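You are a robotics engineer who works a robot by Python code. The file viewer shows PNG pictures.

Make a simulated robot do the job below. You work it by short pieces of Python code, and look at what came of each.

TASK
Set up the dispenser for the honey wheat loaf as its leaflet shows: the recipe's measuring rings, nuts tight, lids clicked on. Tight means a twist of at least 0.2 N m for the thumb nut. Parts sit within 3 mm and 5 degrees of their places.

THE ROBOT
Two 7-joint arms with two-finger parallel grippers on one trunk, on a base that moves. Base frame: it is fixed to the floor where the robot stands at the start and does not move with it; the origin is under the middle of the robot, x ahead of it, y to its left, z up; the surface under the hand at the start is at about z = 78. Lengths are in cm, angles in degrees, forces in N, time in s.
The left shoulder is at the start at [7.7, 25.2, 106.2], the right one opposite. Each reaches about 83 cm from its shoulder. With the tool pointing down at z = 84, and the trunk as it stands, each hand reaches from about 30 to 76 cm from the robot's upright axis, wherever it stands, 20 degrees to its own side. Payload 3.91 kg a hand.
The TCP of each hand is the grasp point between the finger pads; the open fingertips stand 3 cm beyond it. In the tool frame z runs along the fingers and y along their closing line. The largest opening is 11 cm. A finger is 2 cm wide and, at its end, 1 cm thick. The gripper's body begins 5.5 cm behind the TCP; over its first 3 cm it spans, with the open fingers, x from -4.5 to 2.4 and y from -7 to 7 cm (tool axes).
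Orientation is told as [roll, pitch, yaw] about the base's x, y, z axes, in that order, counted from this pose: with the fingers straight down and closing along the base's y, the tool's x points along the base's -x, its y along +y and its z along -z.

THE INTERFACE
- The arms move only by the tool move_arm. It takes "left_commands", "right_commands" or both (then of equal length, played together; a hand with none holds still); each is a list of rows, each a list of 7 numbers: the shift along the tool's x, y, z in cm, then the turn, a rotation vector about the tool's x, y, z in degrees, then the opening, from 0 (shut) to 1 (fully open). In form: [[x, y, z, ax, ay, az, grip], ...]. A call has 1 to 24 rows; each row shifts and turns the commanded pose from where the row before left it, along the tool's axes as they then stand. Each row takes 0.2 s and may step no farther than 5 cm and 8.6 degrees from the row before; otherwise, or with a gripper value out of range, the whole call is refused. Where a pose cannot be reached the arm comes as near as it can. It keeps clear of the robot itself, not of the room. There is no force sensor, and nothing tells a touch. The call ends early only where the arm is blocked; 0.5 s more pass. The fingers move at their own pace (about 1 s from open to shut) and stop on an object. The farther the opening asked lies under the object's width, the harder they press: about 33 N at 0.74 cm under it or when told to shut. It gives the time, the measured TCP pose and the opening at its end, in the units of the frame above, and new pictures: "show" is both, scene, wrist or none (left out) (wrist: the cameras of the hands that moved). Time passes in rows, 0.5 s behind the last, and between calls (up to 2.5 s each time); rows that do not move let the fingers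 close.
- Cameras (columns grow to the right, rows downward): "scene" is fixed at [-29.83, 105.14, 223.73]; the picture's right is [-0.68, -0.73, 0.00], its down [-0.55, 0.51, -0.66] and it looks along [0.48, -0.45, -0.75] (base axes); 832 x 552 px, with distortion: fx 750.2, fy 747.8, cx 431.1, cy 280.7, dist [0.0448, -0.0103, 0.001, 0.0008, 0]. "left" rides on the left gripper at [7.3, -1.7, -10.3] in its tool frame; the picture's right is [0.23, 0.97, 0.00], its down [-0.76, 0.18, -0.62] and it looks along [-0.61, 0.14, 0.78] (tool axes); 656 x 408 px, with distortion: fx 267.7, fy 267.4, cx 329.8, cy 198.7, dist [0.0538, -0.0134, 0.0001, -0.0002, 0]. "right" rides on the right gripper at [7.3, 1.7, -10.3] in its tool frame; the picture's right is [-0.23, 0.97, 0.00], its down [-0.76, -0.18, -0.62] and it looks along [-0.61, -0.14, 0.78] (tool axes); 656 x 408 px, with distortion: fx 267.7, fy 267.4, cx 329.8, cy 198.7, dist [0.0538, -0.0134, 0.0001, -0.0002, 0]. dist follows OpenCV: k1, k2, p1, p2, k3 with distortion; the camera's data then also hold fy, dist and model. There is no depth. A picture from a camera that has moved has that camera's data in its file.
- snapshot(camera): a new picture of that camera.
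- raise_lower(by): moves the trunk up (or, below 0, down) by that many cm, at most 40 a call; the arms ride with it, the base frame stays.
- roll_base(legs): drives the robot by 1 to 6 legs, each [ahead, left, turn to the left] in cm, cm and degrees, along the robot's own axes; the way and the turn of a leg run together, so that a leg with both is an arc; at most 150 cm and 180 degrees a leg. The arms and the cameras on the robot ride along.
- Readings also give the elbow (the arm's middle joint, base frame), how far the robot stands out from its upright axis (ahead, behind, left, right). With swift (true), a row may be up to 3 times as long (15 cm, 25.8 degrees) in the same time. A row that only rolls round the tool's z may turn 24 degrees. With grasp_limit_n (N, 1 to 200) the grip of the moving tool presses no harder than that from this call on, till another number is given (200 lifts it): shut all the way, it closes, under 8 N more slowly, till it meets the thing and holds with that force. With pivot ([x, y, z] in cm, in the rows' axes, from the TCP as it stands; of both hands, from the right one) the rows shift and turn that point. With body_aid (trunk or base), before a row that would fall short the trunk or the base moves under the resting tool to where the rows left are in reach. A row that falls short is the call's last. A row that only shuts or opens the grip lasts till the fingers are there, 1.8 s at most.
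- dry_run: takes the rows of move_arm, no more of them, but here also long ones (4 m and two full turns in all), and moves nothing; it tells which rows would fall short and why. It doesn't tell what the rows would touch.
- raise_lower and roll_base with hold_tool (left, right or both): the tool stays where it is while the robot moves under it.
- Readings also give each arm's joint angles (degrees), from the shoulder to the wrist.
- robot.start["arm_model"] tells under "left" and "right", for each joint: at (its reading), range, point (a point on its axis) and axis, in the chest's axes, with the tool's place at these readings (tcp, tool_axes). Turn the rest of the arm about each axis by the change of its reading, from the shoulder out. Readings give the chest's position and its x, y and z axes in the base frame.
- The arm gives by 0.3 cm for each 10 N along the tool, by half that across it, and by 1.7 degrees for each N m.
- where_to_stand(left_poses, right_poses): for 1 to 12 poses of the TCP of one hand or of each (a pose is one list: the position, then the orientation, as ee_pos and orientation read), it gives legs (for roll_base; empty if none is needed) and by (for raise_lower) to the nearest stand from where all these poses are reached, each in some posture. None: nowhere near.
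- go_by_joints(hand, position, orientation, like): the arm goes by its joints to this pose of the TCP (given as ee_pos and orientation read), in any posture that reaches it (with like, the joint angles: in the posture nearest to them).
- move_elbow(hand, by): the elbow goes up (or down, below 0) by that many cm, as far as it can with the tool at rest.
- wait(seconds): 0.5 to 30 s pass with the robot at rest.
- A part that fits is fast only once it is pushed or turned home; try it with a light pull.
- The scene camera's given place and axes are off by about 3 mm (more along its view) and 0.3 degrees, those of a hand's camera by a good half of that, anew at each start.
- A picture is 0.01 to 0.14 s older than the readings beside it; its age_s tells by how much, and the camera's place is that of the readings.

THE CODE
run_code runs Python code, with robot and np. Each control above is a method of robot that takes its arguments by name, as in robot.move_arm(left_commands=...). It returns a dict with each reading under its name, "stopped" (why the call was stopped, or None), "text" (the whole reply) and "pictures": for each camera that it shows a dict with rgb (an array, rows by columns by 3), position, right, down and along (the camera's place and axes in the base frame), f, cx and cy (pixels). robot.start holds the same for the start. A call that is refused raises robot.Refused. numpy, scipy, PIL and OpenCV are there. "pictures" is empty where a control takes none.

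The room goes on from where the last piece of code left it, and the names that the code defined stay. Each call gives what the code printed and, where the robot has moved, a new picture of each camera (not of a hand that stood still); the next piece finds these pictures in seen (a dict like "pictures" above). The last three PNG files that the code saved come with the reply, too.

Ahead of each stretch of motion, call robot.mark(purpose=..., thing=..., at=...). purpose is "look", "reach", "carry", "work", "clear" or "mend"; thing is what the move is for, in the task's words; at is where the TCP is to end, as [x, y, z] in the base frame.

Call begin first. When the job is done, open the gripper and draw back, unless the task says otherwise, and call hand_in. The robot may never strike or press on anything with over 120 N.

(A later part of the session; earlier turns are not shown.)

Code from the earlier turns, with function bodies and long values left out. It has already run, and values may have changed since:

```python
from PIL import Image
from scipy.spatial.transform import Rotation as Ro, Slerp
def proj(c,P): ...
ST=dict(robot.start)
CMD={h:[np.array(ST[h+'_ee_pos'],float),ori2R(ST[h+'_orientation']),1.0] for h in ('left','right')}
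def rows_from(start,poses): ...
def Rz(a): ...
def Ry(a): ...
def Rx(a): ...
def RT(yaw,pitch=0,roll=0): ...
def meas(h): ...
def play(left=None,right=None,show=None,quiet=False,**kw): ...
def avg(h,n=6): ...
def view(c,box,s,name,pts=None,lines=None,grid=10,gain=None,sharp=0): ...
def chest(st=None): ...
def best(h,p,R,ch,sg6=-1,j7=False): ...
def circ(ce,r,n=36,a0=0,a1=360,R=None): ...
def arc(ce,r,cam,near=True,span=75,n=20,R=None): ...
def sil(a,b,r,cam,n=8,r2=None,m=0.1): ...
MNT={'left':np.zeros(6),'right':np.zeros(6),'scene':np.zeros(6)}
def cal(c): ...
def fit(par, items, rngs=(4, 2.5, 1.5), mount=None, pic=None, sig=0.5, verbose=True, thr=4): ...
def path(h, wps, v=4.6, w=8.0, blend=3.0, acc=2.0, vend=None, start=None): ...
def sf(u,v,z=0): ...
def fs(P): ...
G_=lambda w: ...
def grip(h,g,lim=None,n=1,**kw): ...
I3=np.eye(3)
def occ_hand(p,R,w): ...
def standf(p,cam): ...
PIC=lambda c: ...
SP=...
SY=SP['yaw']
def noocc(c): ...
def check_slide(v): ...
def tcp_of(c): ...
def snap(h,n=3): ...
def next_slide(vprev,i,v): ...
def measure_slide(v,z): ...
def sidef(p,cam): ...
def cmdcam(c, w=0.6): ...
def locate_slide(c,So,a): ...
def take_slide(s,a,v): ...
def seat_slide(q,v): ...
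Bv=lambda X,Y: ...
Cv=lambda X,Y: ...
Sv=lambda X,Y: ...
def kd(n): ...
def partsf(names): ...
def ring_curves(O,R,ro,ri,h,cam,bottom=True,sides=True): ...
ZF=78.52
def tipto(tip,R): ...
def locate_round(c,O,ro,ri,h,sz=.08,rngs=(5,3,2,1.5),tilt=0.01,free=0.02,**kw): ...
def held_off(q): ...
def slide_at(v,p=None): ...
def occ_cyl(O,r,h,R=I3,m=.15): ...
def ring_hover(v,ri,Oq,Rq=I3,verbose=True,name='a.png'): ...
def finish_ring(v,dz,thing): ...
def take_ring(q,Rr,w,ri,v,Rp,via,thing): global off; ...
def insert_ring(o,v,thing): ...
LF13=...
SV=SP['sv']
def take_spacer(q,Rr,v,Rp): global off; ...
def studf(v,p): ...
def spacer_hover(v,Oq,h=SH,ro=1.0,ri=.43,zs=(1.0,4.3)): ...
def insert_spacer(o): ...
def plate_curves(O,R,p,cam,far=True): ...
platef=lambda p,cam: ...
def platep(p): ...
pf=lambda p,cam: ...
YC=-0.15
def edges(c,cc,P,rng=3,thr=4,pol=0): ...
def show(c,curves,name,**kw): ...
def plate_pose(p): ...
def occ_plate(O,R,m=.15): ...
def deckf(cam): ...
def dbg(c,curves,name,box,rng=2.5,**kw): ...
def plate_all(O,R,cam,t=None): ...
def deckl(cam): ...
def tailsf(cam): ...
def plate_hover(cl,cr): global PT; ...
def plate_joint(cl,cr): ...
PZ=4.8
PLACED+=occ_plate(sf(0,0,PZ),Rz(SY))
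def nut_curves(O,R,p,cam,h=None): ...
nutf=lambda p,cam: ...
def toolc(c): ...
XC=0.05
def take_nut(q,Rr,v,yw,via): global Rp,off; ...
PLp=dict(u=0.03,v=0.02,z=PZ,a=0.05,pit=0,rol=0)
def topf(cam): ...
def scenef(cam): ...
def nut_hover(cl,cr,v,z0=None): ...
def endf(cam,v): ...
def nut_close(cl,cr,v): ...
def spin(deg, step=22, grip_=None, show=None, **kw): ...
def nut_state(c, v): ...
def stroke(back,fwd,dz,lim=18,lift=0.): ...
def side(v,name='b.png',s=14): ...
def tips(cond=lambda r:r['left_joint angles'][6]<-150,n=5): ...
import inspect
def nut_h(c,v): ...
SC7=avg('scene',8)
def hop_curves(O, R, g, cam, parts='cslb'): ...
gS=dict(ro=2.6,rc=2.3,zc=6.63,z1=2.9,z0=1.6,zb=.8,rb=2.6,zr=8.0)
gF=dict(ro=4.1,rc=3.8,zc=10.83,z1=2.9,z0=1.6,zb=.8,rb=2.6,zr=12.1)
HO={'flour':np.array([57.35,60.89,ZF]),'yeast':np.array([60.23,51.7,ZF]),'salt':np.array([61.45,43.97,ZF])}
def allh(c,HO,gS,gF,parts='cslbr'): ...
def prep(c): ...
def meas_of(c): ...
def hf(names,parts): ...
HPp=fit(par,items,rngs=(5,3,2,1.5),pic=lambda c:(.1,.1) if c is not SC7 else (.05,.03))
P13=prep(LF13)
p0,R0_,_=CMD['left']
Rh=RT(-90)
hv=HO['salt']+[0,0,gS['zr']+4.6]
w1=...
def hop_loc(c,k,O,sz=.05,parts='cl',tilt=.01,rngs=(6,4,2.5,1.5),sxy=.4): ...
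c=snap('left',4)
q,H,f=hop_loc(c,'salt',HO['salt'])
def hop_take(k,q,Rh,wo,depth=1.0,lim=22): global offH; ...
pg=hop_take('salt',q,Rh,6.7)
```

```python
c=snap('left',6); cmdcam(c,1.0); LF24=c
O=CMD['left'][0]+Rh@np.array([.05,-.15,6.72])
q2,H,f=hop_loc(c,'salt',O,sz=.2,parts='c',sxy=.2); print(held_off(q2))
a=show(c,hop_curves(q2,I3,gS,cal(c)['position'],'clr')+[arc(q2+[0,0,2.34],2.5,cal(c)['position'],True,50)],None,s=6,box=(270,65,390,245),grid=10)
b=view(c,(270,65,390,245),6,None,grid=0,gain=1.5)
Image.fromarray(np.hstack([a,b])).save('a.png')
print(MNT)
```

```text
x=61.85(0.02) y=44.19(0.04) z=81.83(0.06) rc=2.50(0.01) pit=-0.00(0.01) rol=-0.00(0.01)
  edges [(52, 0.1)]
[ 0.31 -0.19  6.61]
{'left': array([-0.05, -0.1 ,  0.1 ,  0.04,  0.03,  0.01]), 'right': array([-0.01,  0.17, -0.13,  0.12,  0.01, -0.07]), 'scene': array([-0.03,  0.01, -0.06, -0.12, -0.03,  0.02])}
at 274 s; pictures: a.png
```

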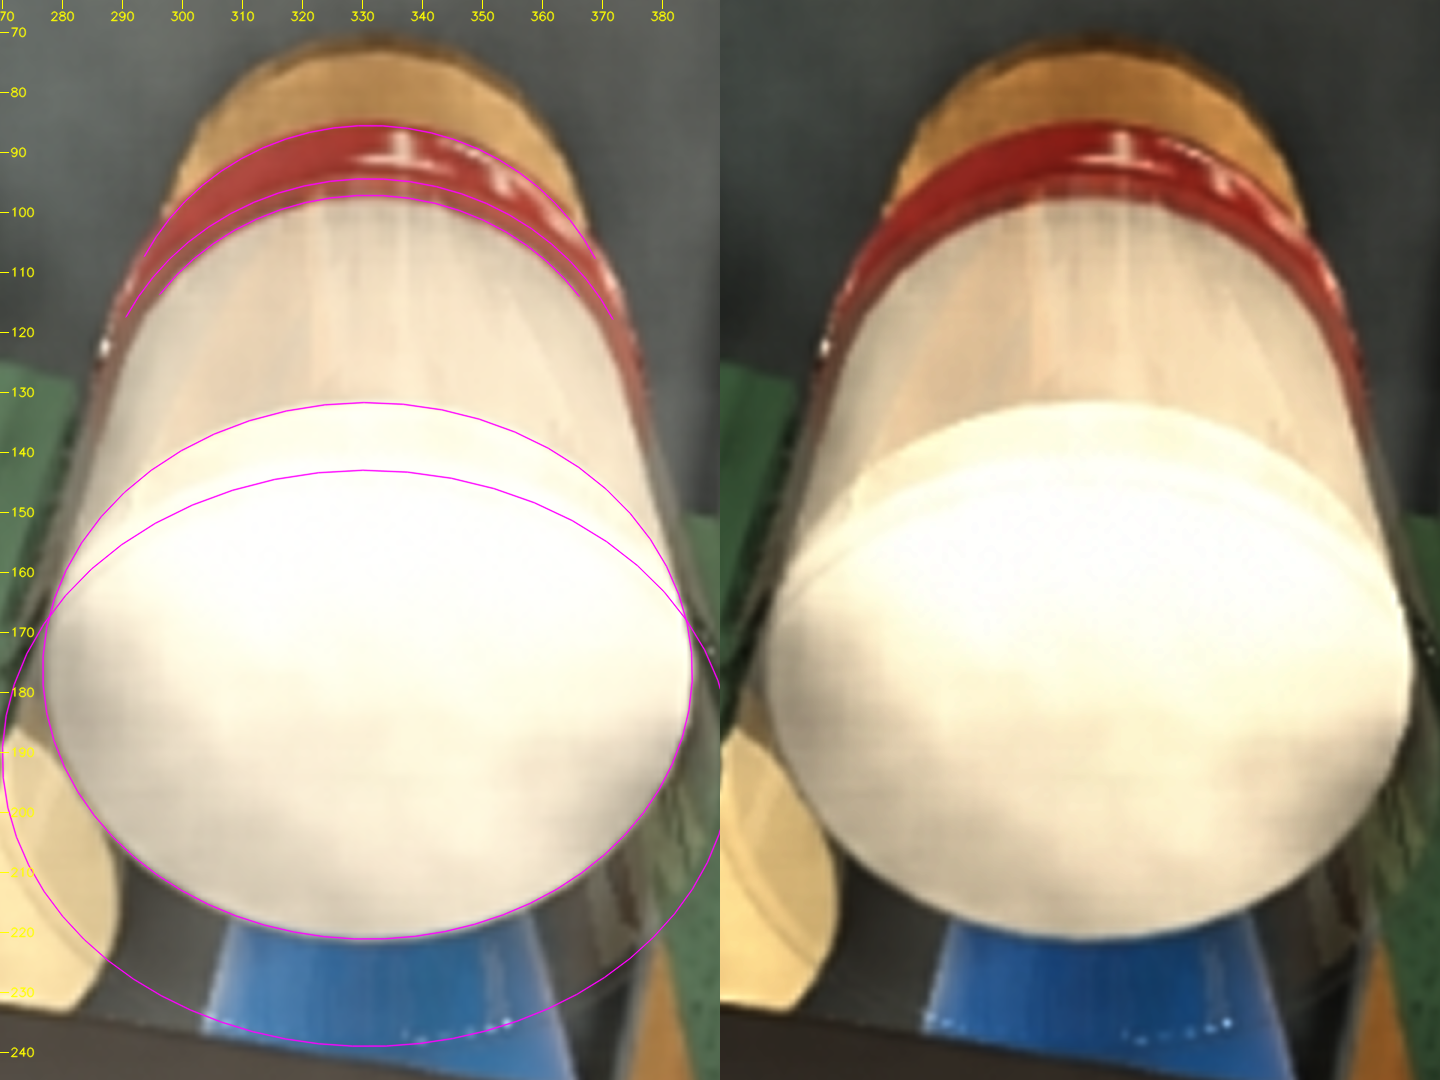

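```python
gS['ro']=2.68
def hop_inhand(c,k,O):
    g=gF if k=='flour' else gS; pc,Rc=c['cmd'][:2]; cc=dict(c); cc['occ']=occ_hand(pc,Rc,c['st']['left_width'])
    def f(p,cam):
        Q=np.array([p['x'],p['y'],p['z']]); R=Ry(p['pit'])@Rx(p['rol']); z=R[:,2]
        return [circ(Q+z*g['zc'],p['rc'],60,R=R),arc(Q+z*g['z0'],p['ro'],cam,True,50,24,R),arc(Q+z*g['z1'],p['rc'],cam,True,45,16,R)]
    H=fit(dict(x=(O[0],.3),y=(O[1],.3),z=(O[2],.15),rc=(g['rc'],.01),ro=(g['ro'],.02),pit=(0,.2),rol=(0,.2)),[(cc,f)],rngs=(2.5,2,1.5))
    return np.array([H['x'],H['y'],H['z']]),H,f
q2,H,f=hop_inhand(LF24,'salt',q2); offH=held_off(q2); print(offH)
p,R,g=CMD['left']; CMD['left']=[p+[0,-.12,-.08],Ro.from_rotvec([-.08,.25,-.15],degrees=True).as_matrix()@R,g]
def hop_hover(v,via,gap=.9):
    hv=sf(.2,v+.03,PZ+gap)-Rh@(offH-[0,YC,0])+Rh@np.array([XC,0,0])
    w=path('left',via+[(hv+[0,0,2.6]+Rz(SY)@np.array([-.2,1.2,0]),Rh,0),(hv,Rh,0,1.6)],blend=2.0)
    t=robot.dry_run(left_commands=rows_from(CMD['left'],w))['text']; print(len(w),t)
    if 'every row' in t: play(left=w,show='wrist')
hop_hover(-9,[(np.array([61.3,42.5,93.5]),Rh,0,3.5),(np.array([59,30,101]),Rh),(np.array([58.5,9,107]),Rh)])
cl=snap('left',6); cr=snap('right',8); LF25=cl
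x,y=proj(cr,sf(0,-9,6)).astype(int); Image.fromarray(view(cr,(x-45,y-30,x+45,y+40),11,None,grid=0,gain=.7,sharp=.5)[::-1,::-1]).save('b.png')
```

```text
x=61.86(0.02) y=44.17(0.02) z=81.83(0.04) rc=2.50(0.01) ro=2.68(0.01) pit=-0.03(0.17) rol=-0.15(0.15)
  edges [(92, 0.15)]
[ 0.29 -0.19  6.61]
19 every row is in reach
left pos [ 64.46 -20.63 103.73] ori [-0.1, 0.0, -90.0] w 5.36 | meas-cmd [ 0.09 -0.12 -0.21] [-0.   0.1  0. ] | J [121.6, 5.5, -87.2, 67.3, 94.9, -95.9, -18.7] stopped None t 278.4
at 278 s; pictures: scene, left, b.png
```

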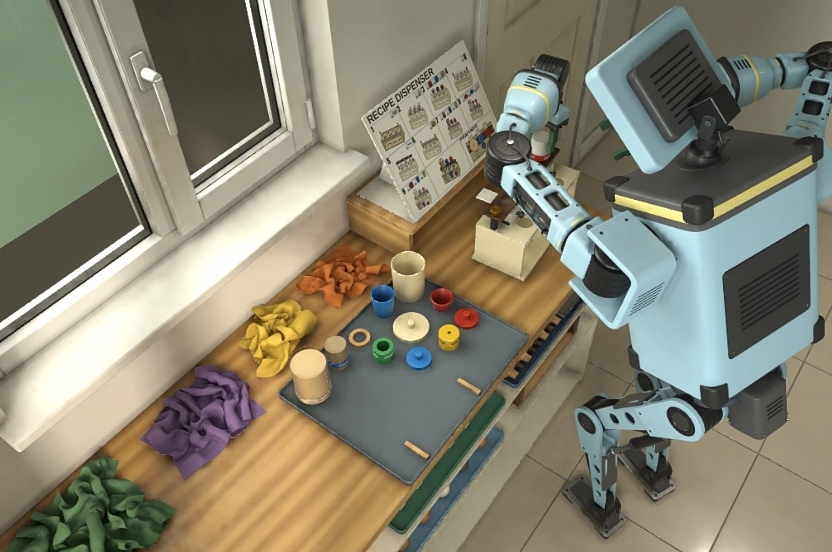

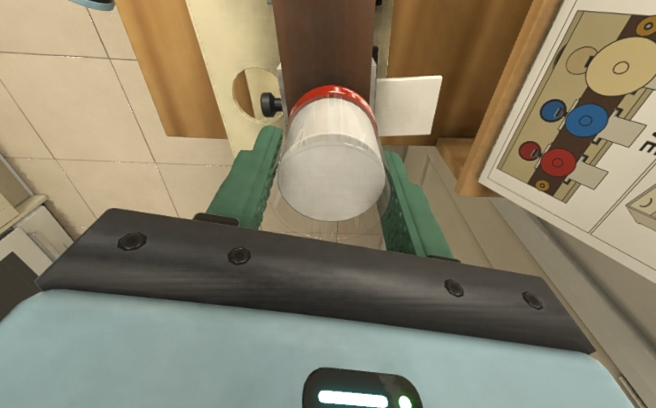

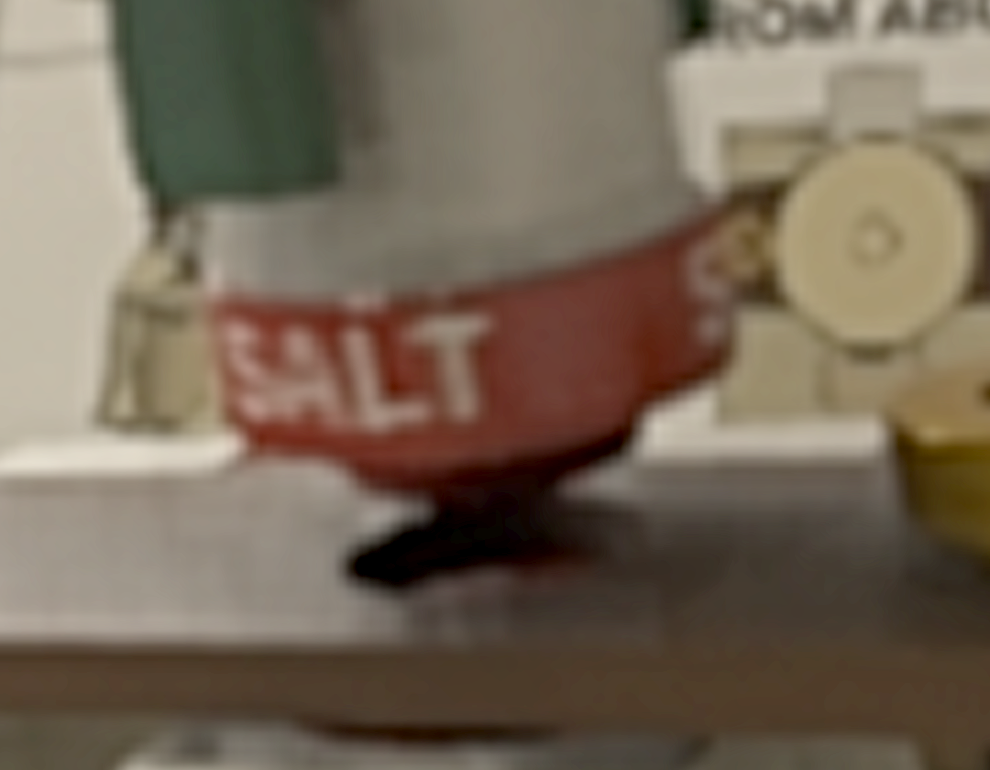

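```python
print(SP,PLp,len(PLACED))
RSP=1.55
def hop_close(cl,cr,k,v,extra=[]):
    g=gF if k=='flour' else gS; pc,Rc,_=CMD['left']; O=pc+Rc@offH; cmdcam(cl,.5)
    base=[o_ for o_ in PLACED if not(o_[0]=='box' and o_[4][1]>15)]+occ_plate(sf(0,0,PZ),Rz(SY),-.08)+occ_cyl(sf(0,SV,6.15),1.35,1.3,m=.1)+occ_cyl(sf(0,-SV,6.15),1.35,1.3,m=.1)+extra
    held=occ_hand(pc,Rc,ST['left_width'])+occ_cyl(O+[0,0,g['zr']],g['ro'],g['zr']-.83,m=.15)+occ_cyl(O+[0,0,.9],1.6,.9,m=.1)
    pfq=lambda p,cam:plate_all(*plate_pose(PLp),cam,.77)+standf(SP,cam)
    for c in (cl,cr):
        c['occ']=base+held; fit({},[(c,pfq)],rngs=(4,2.5,1.5,1.2),pic=(.15,.12),thr=3); print(c['d'])
    a=dict(cl); a['occ']=held[:3]; b=dict(cr); b['occ']=held[:3]+extra
    def fL(p,cam):
        Q=sf(p['u'],p['v'],p['z']); R=Rz(SY)@Ry(p['pit'])@Rx(p['rol']); z=R[:,2]
        return [circ(Q+z*g['zc'],g['rc'],60,R=R),arc(Q+z*g['z0'],g['ro'],cam,True,50,24,R),arc(Q+z*g['z1'],g['rc'],cam,True,45,16,R)]
    def fR(p,cam):
        Q=sf(p['u'],p['v'],p['z']); R=Rz(SY)@Ry(p['pit'])@Rx(p['rol']); z=R[:,2]
        return sil(Q+z*g['z0'],Q+z*g['z1'],g['ro'],cam,6)+[arc(Q+z*g['z1'],g['ro'],cam,True,70,24,R),arc(Q+z*g['z0'],g['ro'],cam,True,75,24,R)]+sil(Q+z*(g['z1']+.8),Q+z*g['zc'],g['rc'],cam,8)
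    q=fs(O); par=dict(u=(q[0],.3),v=(q[1],.3),z=(q[2],.2),pit=(0,.3),rol=(0,.3))
    BL=fit(par,[(a,fL)],rngs=(4,2.5,1.5)); B_=fit(par,[(a,fL),(b,fR)],rngs=(4,2.5,1.5))
    Q=sf(B_['u'],B_['v'],B_['z']); x,y=proj(cal(cr),sf(0,v,PZ+2)).astype(int); top=[circ(sf(0,v,PZ),1.62,40)]
    A=show(cl,pfq(0,cal(cl)['position'])+fL(B_,cal(cl)['position']),None,s=2.4,box=(170,0,490,280),grid=0)
    Bm=show(cr,top+fR(B_,cal(cr)['position'])+[circ(Q+[0,0,.05],RSP,40)],None,s=8,box=(x-42,y-36,x+42,y+48),grid=0,gain=.7)
    Image.fromarray(np.hstack([A,Bm[::-1,::-1]])).save('a.png')
    e=np.array([B_['u'],B_['v']-v,B_['z']-PZ]); print('spigot end - hole',e,'tcp',fs(pc)); return e
e=hop_close(cl,cr,'salt',-9)
```

```text
{'ox': 61.748867387891, 'oy': -11.678988693074135, 'oz': 91.62981339076885, 'yaw': 15.432076309709721, 'sv': 14.781076408540569, 'sr': 0.3784859017862295, 'hu': -5.699647892478964, 'pitch': 8.99208653616546, 'hr': 2.209006363400725, 'gi': 2.958678433146549, 'gt': 0.3572060362935198, 'gh': 0.6153476251016384, 'gf': -2.4999999916768103, 'gb': 3.2534505918786922, 'df': -9.03240711543731, 'db': 4.4573629712179885, 'dw': 15.937513836051387, 'dt': 1.6496200630851552} {'u': 0.03, 'v': 0.02, 'z': 4.8, 'a': 0.05, 'pit': 0, 'rol': 0} 12

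  edges [(61, 0.21)]
[-0.09  0.13  0.   -0.02  0.03 -0.04]

  edges [(314, 0.18)]
[-0.08  0.01  0.07  0.07 -0.02  0.  ]
u=0.20(0.02) v=-9.17(0.02) z=5.54(0.03) pit=-0.02(0.20) rol=0.07(0.21)
  edges [(86, 0.18)]
u=0.19(0.02) v=-9.14(0.01) z=5.62(0.02) pit=-0.04(0.20) rol=-0.15(0.17)
  edges [(85, 0.32), (66, 0.42)]
spigot end - hole [ 0.19 -0.14  0.82] tcp [ 0.17 -9.21 12.31]
at 278 s; pictures: a.png
```

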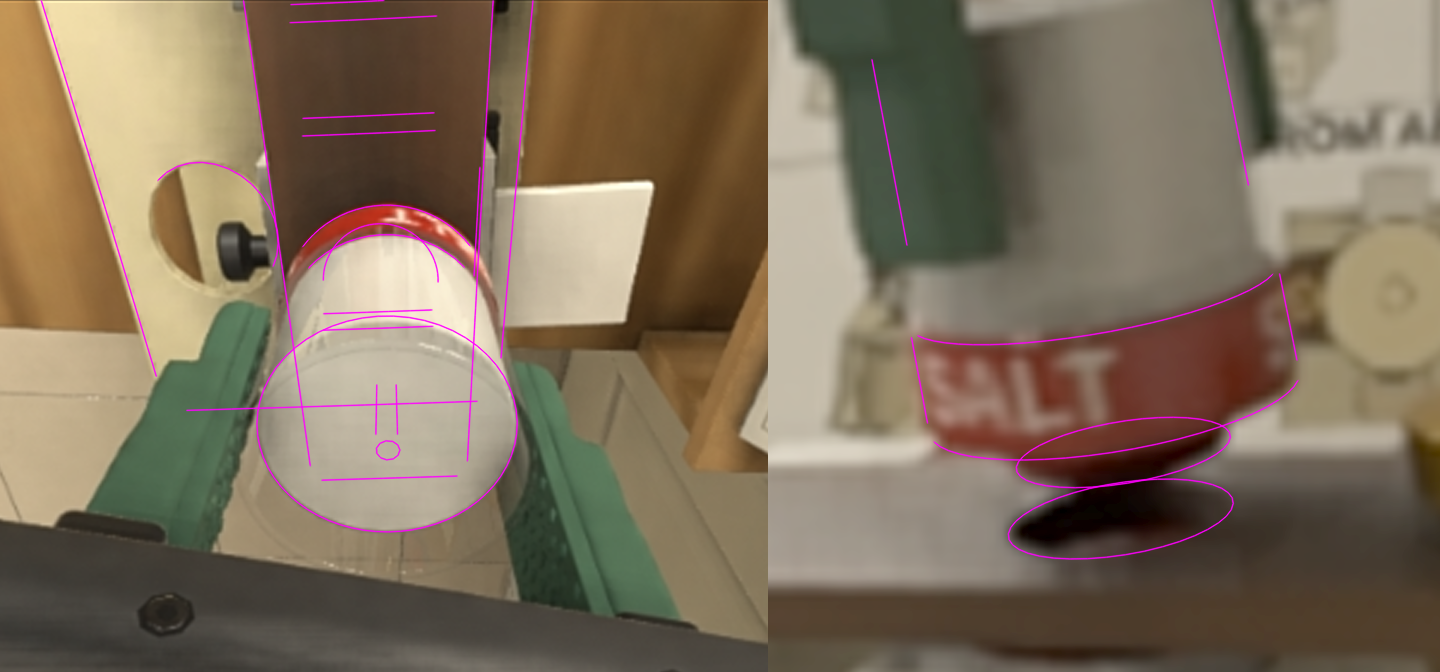

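```python
def hop_down(e,k,v,press=.35):
    pc=CMD['left'][0]; d=Rz(SY)@np.array([-(e[0]-.03),-(e[1]-.02),0]); dz=e[2]+.83
    play(left=path('left',[(pc+d-[0,0,e[2]-.35],Rh,0,.5),(pc+d-[0,0,dz+press],Rh,0,.45)],blend=.15,acc=.5,vend=.25),show='wrist')
    cl=snap('left',6); cr=snap('right',8); return cl,cr
cl,cr=hop_down(e,'salt',-9)
e2=hop_close(cl,cr,'salt',-9)
x,y=proj(cr,sf(0,-9,6)).astype(int); Image.fromarray(view(cr,(x-45,y-30,x+45,y+40),11,None,grid=0,gain=.7,sharp=.5)[::-1,::-1]).save('b.png')
```

```text
left pos [ 64.22 -20.46 102.31] ori [-0.2, -0.1, -90.1] w 5.36 | meas-cmd [ 0.06 -0.06  0.37] [-0.1  0.2 -0.1] | J [120.0, 6.1, -87.5, 68.7, 93.8, -94.6, -18.1] stopped None t 279.7

  edges [(57, 0.2)]
[ 0.02  0.07  0.09 -0.03  0.02 -0.06]

  edges [(298, 0.18)]
[-0.07 -0.02  0.05  0.08 -0.01  0.  ]
u=-0.10(0.03) v=-8.58(0.04) z=4.04(0.06) pit=0.04(0.28) rol=0.01(0.28)
  edges [(25, 0.65)]
u=-0.06(0.03) v=-8.67(0.03) z=3.94(0.02) pit=-0.02(0.29) rol=-0.02(0.27)
  edges [(25, 0.74), (40, 0.67)]
spigot end - hole [-0.06  0.33 -0.86] tcp [ 0.01 -9.05 10.31]
at 280 s; pictures: scene, left, a.png, b.png
```

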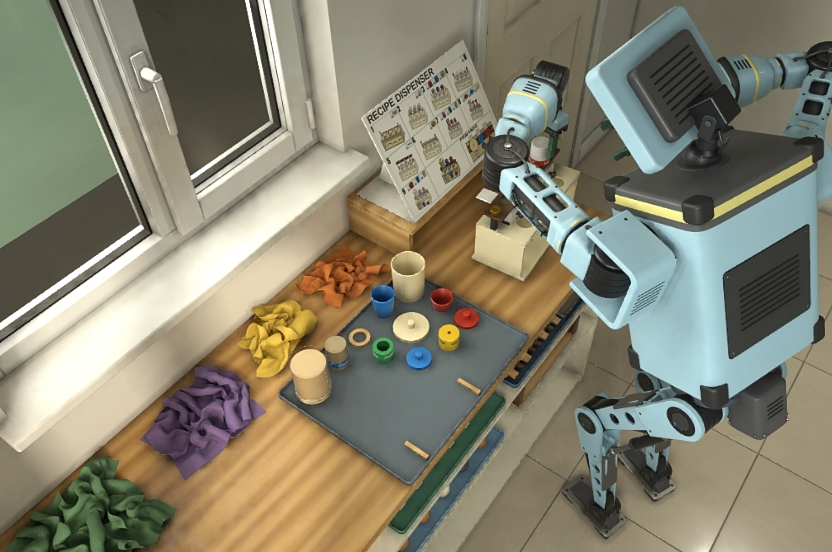

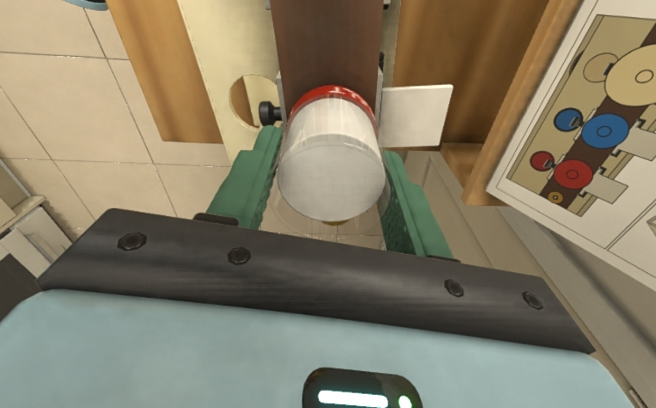

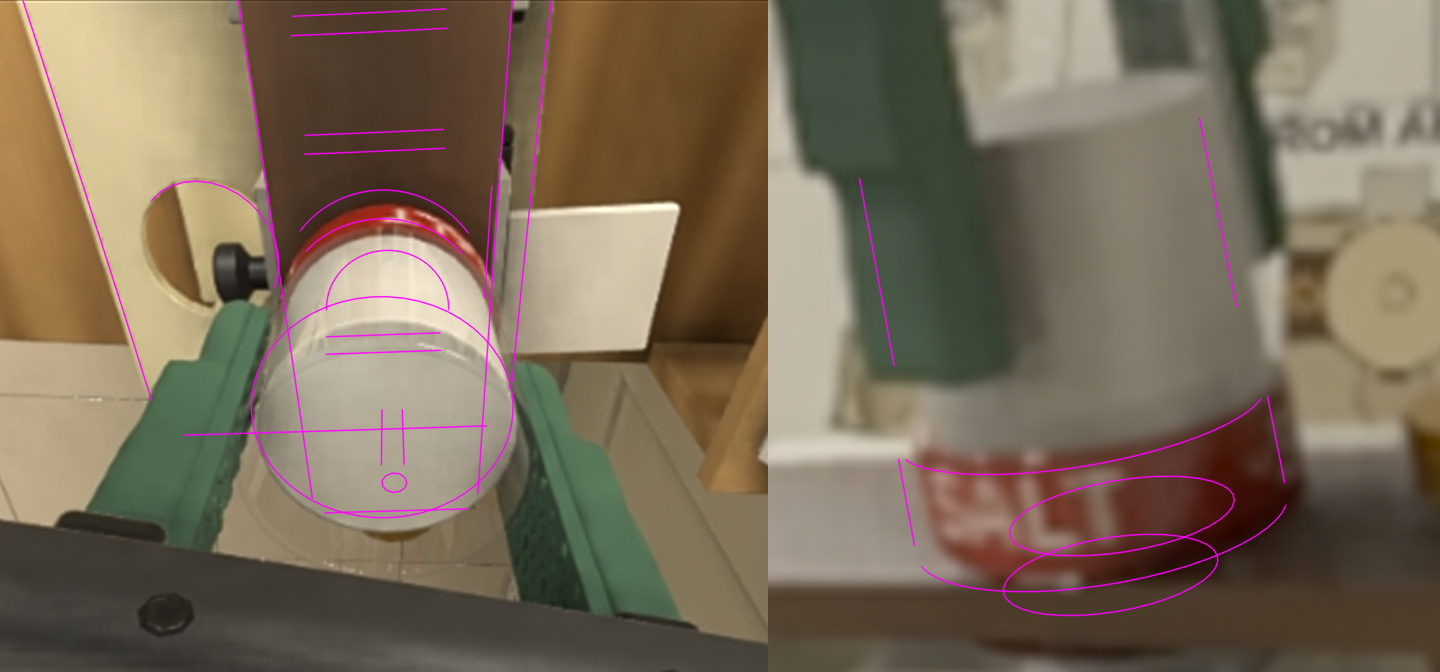

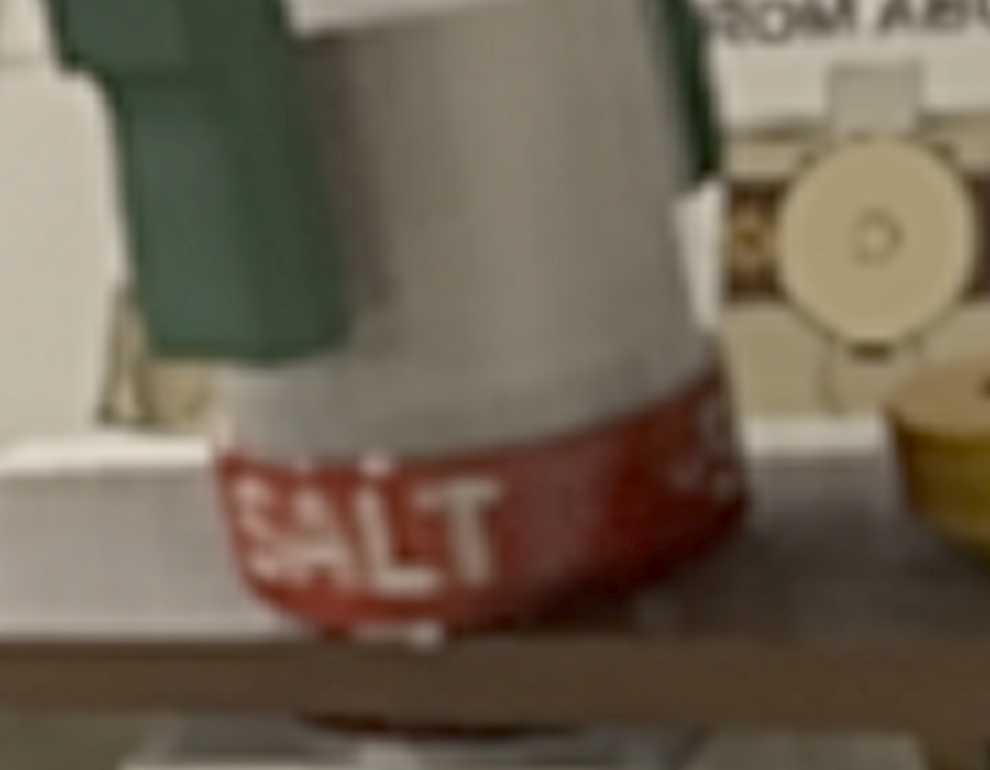

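```python
src_=inspect.getsource(hop_close).replace("O=pc+Rc@offH; cmdcam(cl,.5)","pc=np.r_[pc[:2],meas('left')[0][2]+.1]; O=pc+Rc@offH; cl['d']=np.zeros(6)").replace("rngs=(4,2.5,1.5))","rngs=(5,4,2.5,1.5))")
exec(src_)
e2=hop_close(cl,cr,'salt',-9)
```

```text
edges [(57, 0.22)]
[ 0.02  0.06  0.09 -0.03  0.01 -0.06]

  edges [(299, 0.18)]
[-0.07 -0.02  0.05  0.08 -0.01  0.  ]
u=0.02(0.02) v=-8.99(0.02) z=3.98(0.03) pit=0.02(0.20) rol=0.41(0.18)
  edges [(96, 0.25)]
u=0.02(0.02) v=-8.97(0.01) z=4.07(0.02) pit=-0.04(0.20) rol=0.27(0.17)
  edges [(96, 0.34), (62, 0.55)]
spigot end - hole [ 0.02  0.03 -0.73] tcp [ 0.01 -9.05 10.78]
at 280 s; pictures: a.png
```

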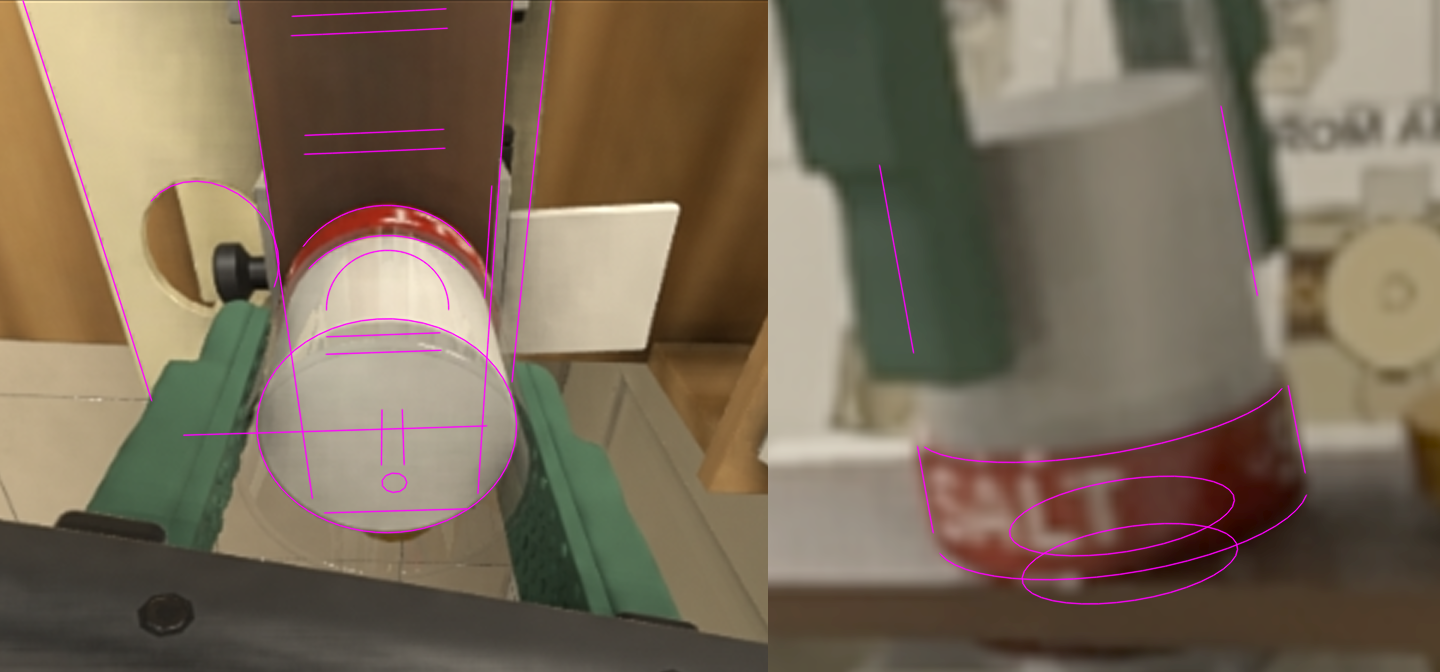

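```python
pc=CMD['left'][0].copy(); z_seat=meas('left')[0][2]; pc_hop=pc.copy()
robot.mark(purpose='work',thing='light pull on the salt hopper',at=(pc+[0,0,.9]).tolist())
play(left=path('left',[(pc+[0,0,.9],Rh,0,.5)],acc=.5,vend=.3))
cl2=snap('left',6); cr2=snap('right',8); e3=hop_close(cl2,cr2,'salt',-9)
Image.fromarray(np.hstack([view(c,(x-30,y-25,x+35,y+30),11,None,grid=0,gain=.7,sharp=.5)[::-1,::-1] for c in (cr,cr2)])).save('b.png')
```

```text
left pos [ 64.24 -20.37 102.58] ori [-0.1, 0.1, -90.1] w 5.36 | meas-cmd [ 0.08  0.03 -0.26] [ 0.1  0.1 -0.1] | J [120.3, 6.1, -87.2, 68.8, 93.8, -95.2, -18.0] stopped None t 280.5

  edges [(57, 0.28)]
[-0.11  0.09  0.01 -0.02  0.01 -0.07]

  edges [(301, 0.19)]
[-0.07 -0.03  0.07  0.08 -0.    0.  ]
u=0.01(0.02) v=-8.96(0.02) z=4.32(0.03) pit=0.03(0.21) rol=0.36(0.20)
  edges [(97, 0.23)]
u=0.01(0.02) v=-8.93(0.01) z=4.43(0.02) pit=-0.03(0.20) rol=0.21(0.18)
  edges [(94, 0.3), (64, 0.39)]
spigot end - hole [ 0.01  0.07 -0.37] tcp [ 0.01 -9.05 11.05]
at 281 s; pictures: scene, left, a.png, b.png
```

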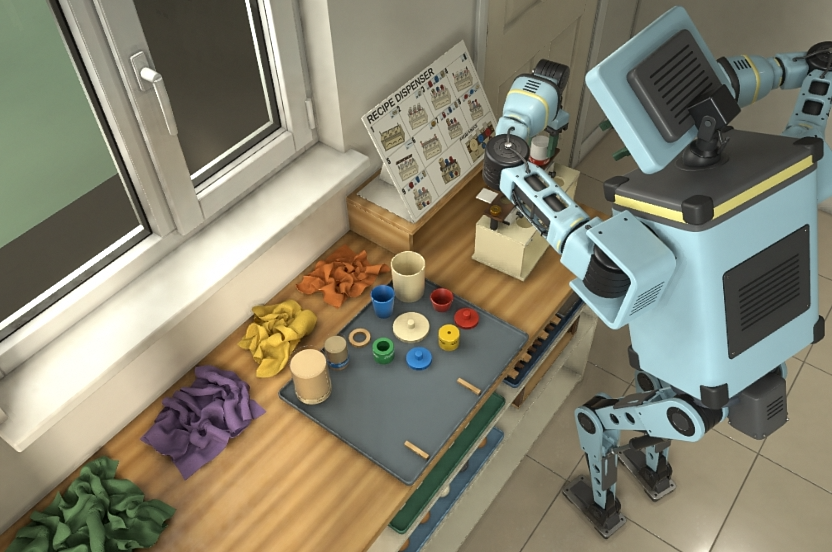

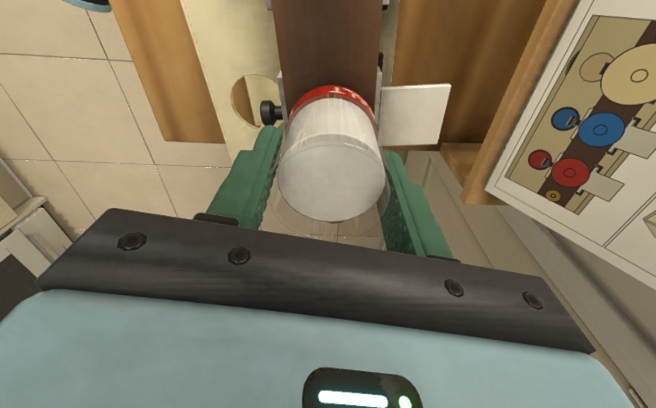

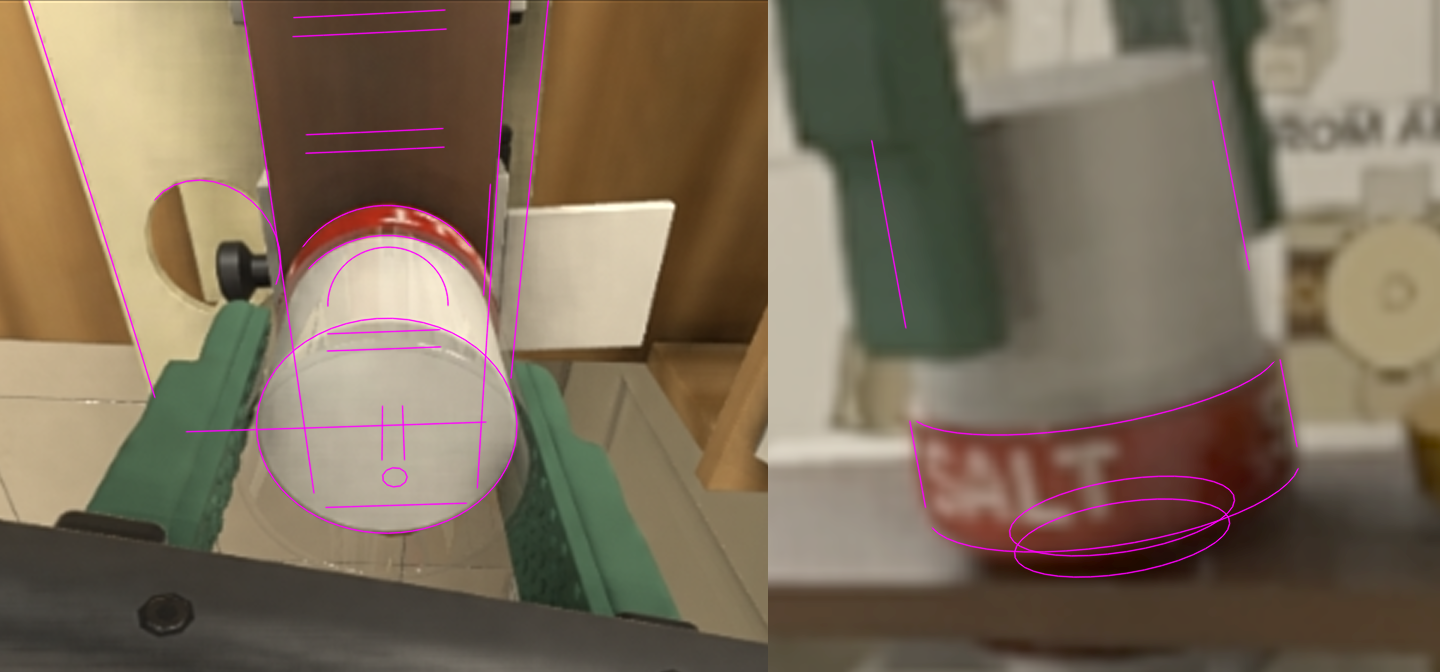

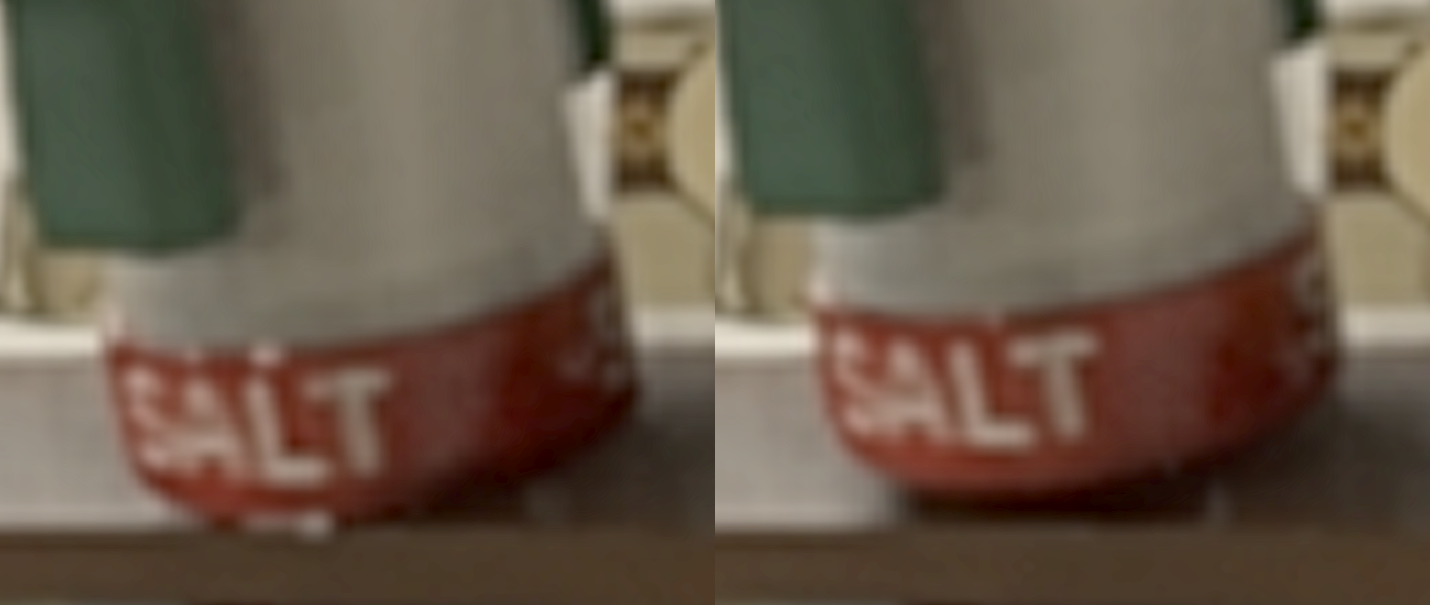

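```python
robot.mark(purpose='carry',thing='salt hopper back onto its seat',at=(pc_hop+[0,0,.3]).tolist())
play(left=path('left',[(pc_hop+[0,0,.25],Rh,0,.45)],acc=.5,vend=.3))
def hop_leave(nxt_wps,thing,at,wo=6.7,rise=5.2,**kw):
    p0,R,_=CMD['left']; robot.mark(purpose='clear',thing='hopper',at=(p0+[0,0,rise]).tolist())
    w0=[(p0+[0,0,.1],R,G_(wo)),(p0+[0,0,.3],R,G_(wo))]
    w1=w0+path('left',[(p0+[0,0,rise],R,G_(wo),2.6)]+nxt_wps,blend=1.5,start=list(w0[-1]),**kw)
    t=robot.dry_run(left_commands=rows_from(CMD['left'],w1[:24]))['text']; print(len(w1),t)
    if 'every row' not in t: return
    play(left=w1[:5],quiet=True); robot.mark(purpose='reach',thing=thing,at=list(map(float,at)))
    play(left=w1[5:],show='wrist'); print('short' in ST['text'])
hv=HO['yeast']+[0,0,gS['zr']+4.6]
hop_leave([(np.array([60.5,-8,107.5]),Rh,G_(6.7)),(np.array([59,25,101]),Rh,G_(7.2)),(hv+[0,-1.5,3.2],Rh),(hv,Rh,G_(7.2),1.8)],'yeast hopper',HO['yeast']+[0,0,6.7])
c=snap('left',4); cmdcam(c,.5); LF26=c
q,H,f=hop_loc(c,'yeast',HO['yeast']+[0,0,.08],sz=.08,parts='c'); print(q,held_off(q))
show(c,hop_curves(q,I3,gS,cal(c)['position'],'clr'),'a.png',s=5,box=(230,40,440,220))
cr=snap('right',8); Image.fromarray(view(cr,(x-75,y-45,x+55,y+55),8,None,grid=0,gain=.7,sharp=.5)[::-1,::-1]).save('b.png')
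```

```text
left pos [ 64.22 -20.38 102.23] ori [0.0, -0.2, -90.1] w 5.36 | meas-cmd [0.06 0.02 0.04] [-0.2  0.  -0.1] | J [119.9, 6.2, -87.3, 68.9, 93.6, -94.8, -18.0] stopped None t 281.1
23 every row is in reach
left pos [60.33 51.67 90.83] ori [0.1, -0.2, -90.1] w 7.23 | meas-cmd [ 0.02 -0.   -0.01] [-0.2 -0.1 -0.1] | J [99.0, 83.1, -82.7, 64.6, 92.0, -81.6, -99.8] stopped None t 287.0
False
x=60.37(0.01) y=51.80(0.03) z=78.57(0.06) rc=2.49(0.01) pit=0.00(0.01) rol=0.00(0.01)
  edges [(58, 0.16)]
[60.37 51.8  78.57] [ 0.13  0.06 12.27]
at 287 s; pictures: scene, left, a.png, b.png
```

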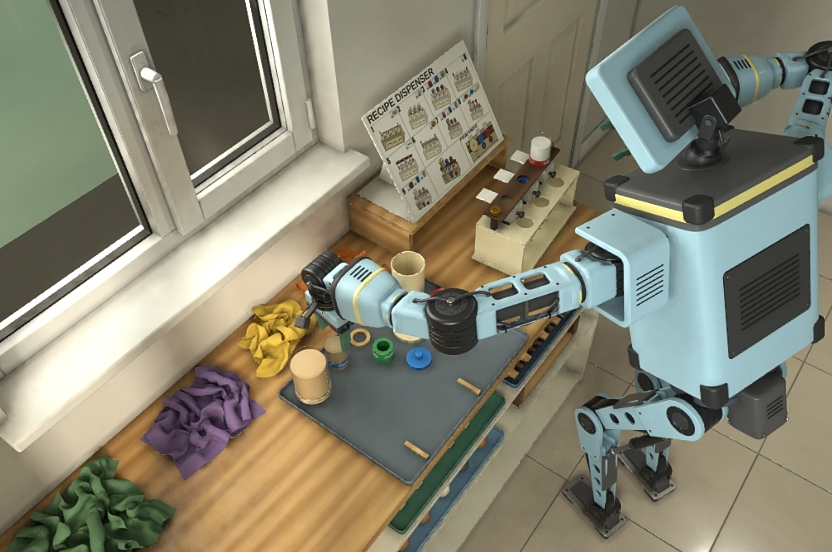

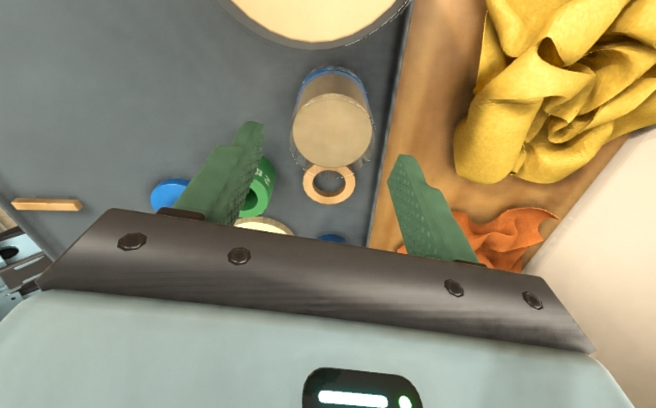

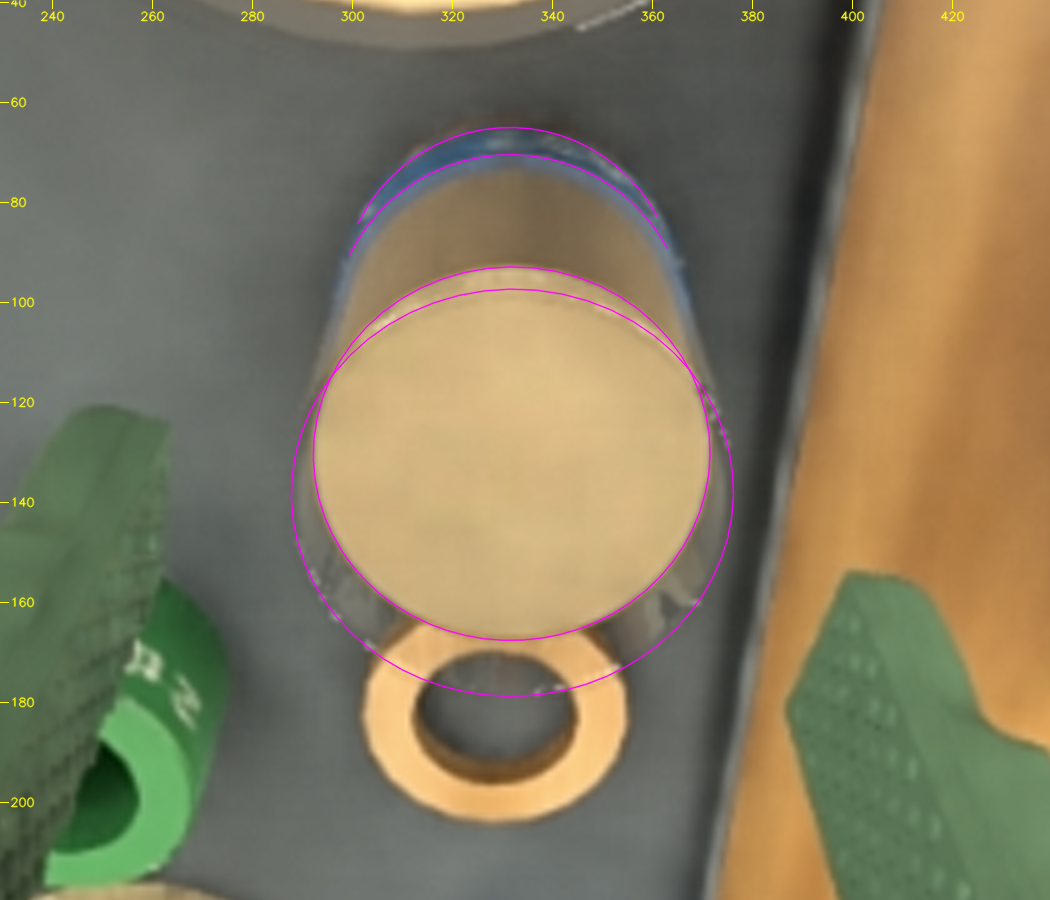

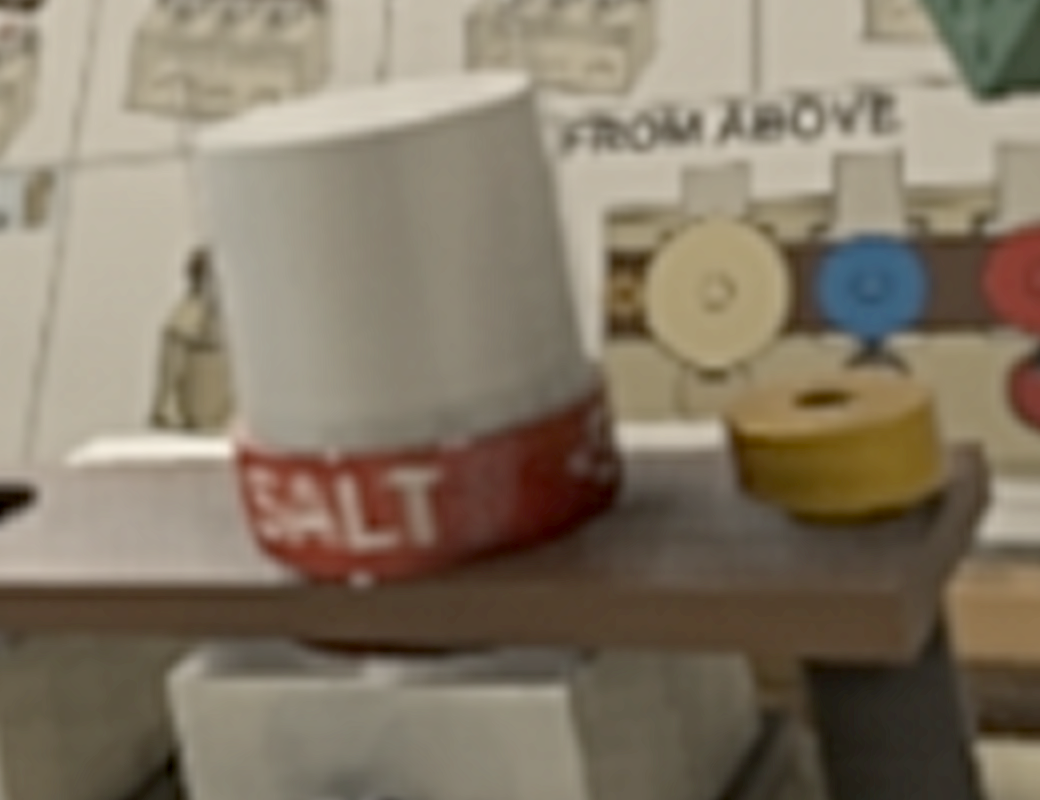

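```python
def hop_take(k,q,Rh,wo,depth=1.0,lim=22):
    global offH
    g=gF if k=='flour' else gS
    pg=np.r_[q[:2],ZF+g['zr']-depth]-Rh@np.array([XC+.05,YC,0])
    play(left=path('left',[(pg+[0,0,4.2],Rh,G_(wo),1.6),(pg,Rh,G_(wo),1.6)],blend=.4,acc=.8))
    if abs(meas('left')[0][2]-pg[2])>0.4 or 'short' in ST['text']: return
    grip('left',0,lim=lim)
    if abs(ST['left_width']-2*g['ro'])>.5: return
    c=snap('left',4); cmdcam(c,1.0); q2,H,f=hop_loc(c,k,np.r_[q[:2],ZF+.08],sz=.2,parts='c',sxy=.3); q2,H,f=hop_inhand(c,k,q2); offH=held_off(q2); print('off',offH)
    show(c,f(H,cal(c)['position']),'c.png',s=3,box=(200,40,460,270)); return pg
pg=hop_take('yeast',q,Rh,6.7)
OS=occ_cyl(sf(0,-9,PZ+6.9),2.7,6.9,m=.1)
if pg is not None:
    robot.mark(purpose='carry',thing='yeast hopper into the middle hole of the plate',at=sf(0,0,PZ-.83+gS['zr']-1).tolist())
    def hop_hover(v,via,gap=.9,du=.05,dv=.15):
        hv=sf(du,v+dv,PZ+gap+.15)-Rh@(offH-[0,YC,0])+Rh@np.array([XC,0,0])
        w=path('left',via+[(hv+[0,0,2.6]+Rz(SY)@np.array([-.2,1.2,0]),Rh,0),(hv,Rh,0,1.6)],blend=1.5)
        t=robot.dry_run(left_commands=rows_from(CMD['left'],w[:24]))['text']; print(len(w),t)
        if 'every row' in t: play(left=w,show='wrist')
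    hop_hover(0,[(pg+[0,0,1.3],Rh,0,1.0),(pg+[0,0,3.5],Rh,0,2.5),(np.array([60,47,93.5]),Rh,0),(np.array([58.5,30,101]),Rh),(np.array([58.5,9,107]),Rh)])
    cl=snap('left',6); cr=snap('right',8); e=hop_close(cl,cr,'yeast',0,extra=OS)
```

```text
left pos [60.45 51.73 85.14] ori [0.0, -0.1, -90.1] w 6.72 | meas-cmd [-0.07  0.03 -0.1 ] [-0.1  0.  -0.1] | J [92.1, 80.1, -84.4, 60.6, 95.0, -73.5, -101.4] stopped None t 288.3
left pos [60.46 51.72 85.12] ori [0.0, -0.1, -90.1] w 5.33 | meas-cmd [-0.06  0.02 -0.12] [-0.1  0.  -0.1] | J [92.1, 80.1, -84.4, 60.7, 95.0, -73.5, -101.4] stopped None t 289.3
x=60.42(0.02) y=51.86(0.05) z=78.57(0.07) rc=2.50(0.01) pit=0.00(0.01) rol=0.00(0.01)
  edges [(52, 0.26)]
x=60.43(0.02) y=51.86(0.03) z=78.58(0.04) rc=2.50(0.01) ro=2.68(0.02) pit=-0.03(0.17) rol=0.04(0.15)
  edges [(91, 0.3)]
off [ 0.16 -0.09  6.66]
20 every row is in reach
left pos [ 61.79 -11.61 103.97] ori [-0.1, 0.1, -90.1] w 5.31 | meas-cmd [ 0.09  0.02 -0.17] [ 0.1  0.1 -0.1] | J [117.5, 22.2, -81.1, 89.8, 92.5, -100.1, -13.0] stopped None t 293.8

  edges [(63, 0.21)]
[-0.12  0.02  0.1  -0.02  0.   -0.06]

  edges [(292, 0.18)]
[-0.1  -0.06  0.09  0.09 -0.02  0.02]
u=-0.14(0.02) v=0.02(0.02) z=5.88(0.03) pit=0.07(0.21) rol=0.37(0.16)
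  edges [(83, 0.23)]
u=-0.14(0.02) v=0.02(0.01) z=5.90(0.02) pit=0.06(0.20) rol=0.33(0.15)
  edges [(83, 0.27), (59, 0.34)]
spigot end - hole [-0.14  0.02  1.1 ] tcp [-0.04  0.06 12.44]
at 294 s; pictures: scene, left, c.png, a.png
```

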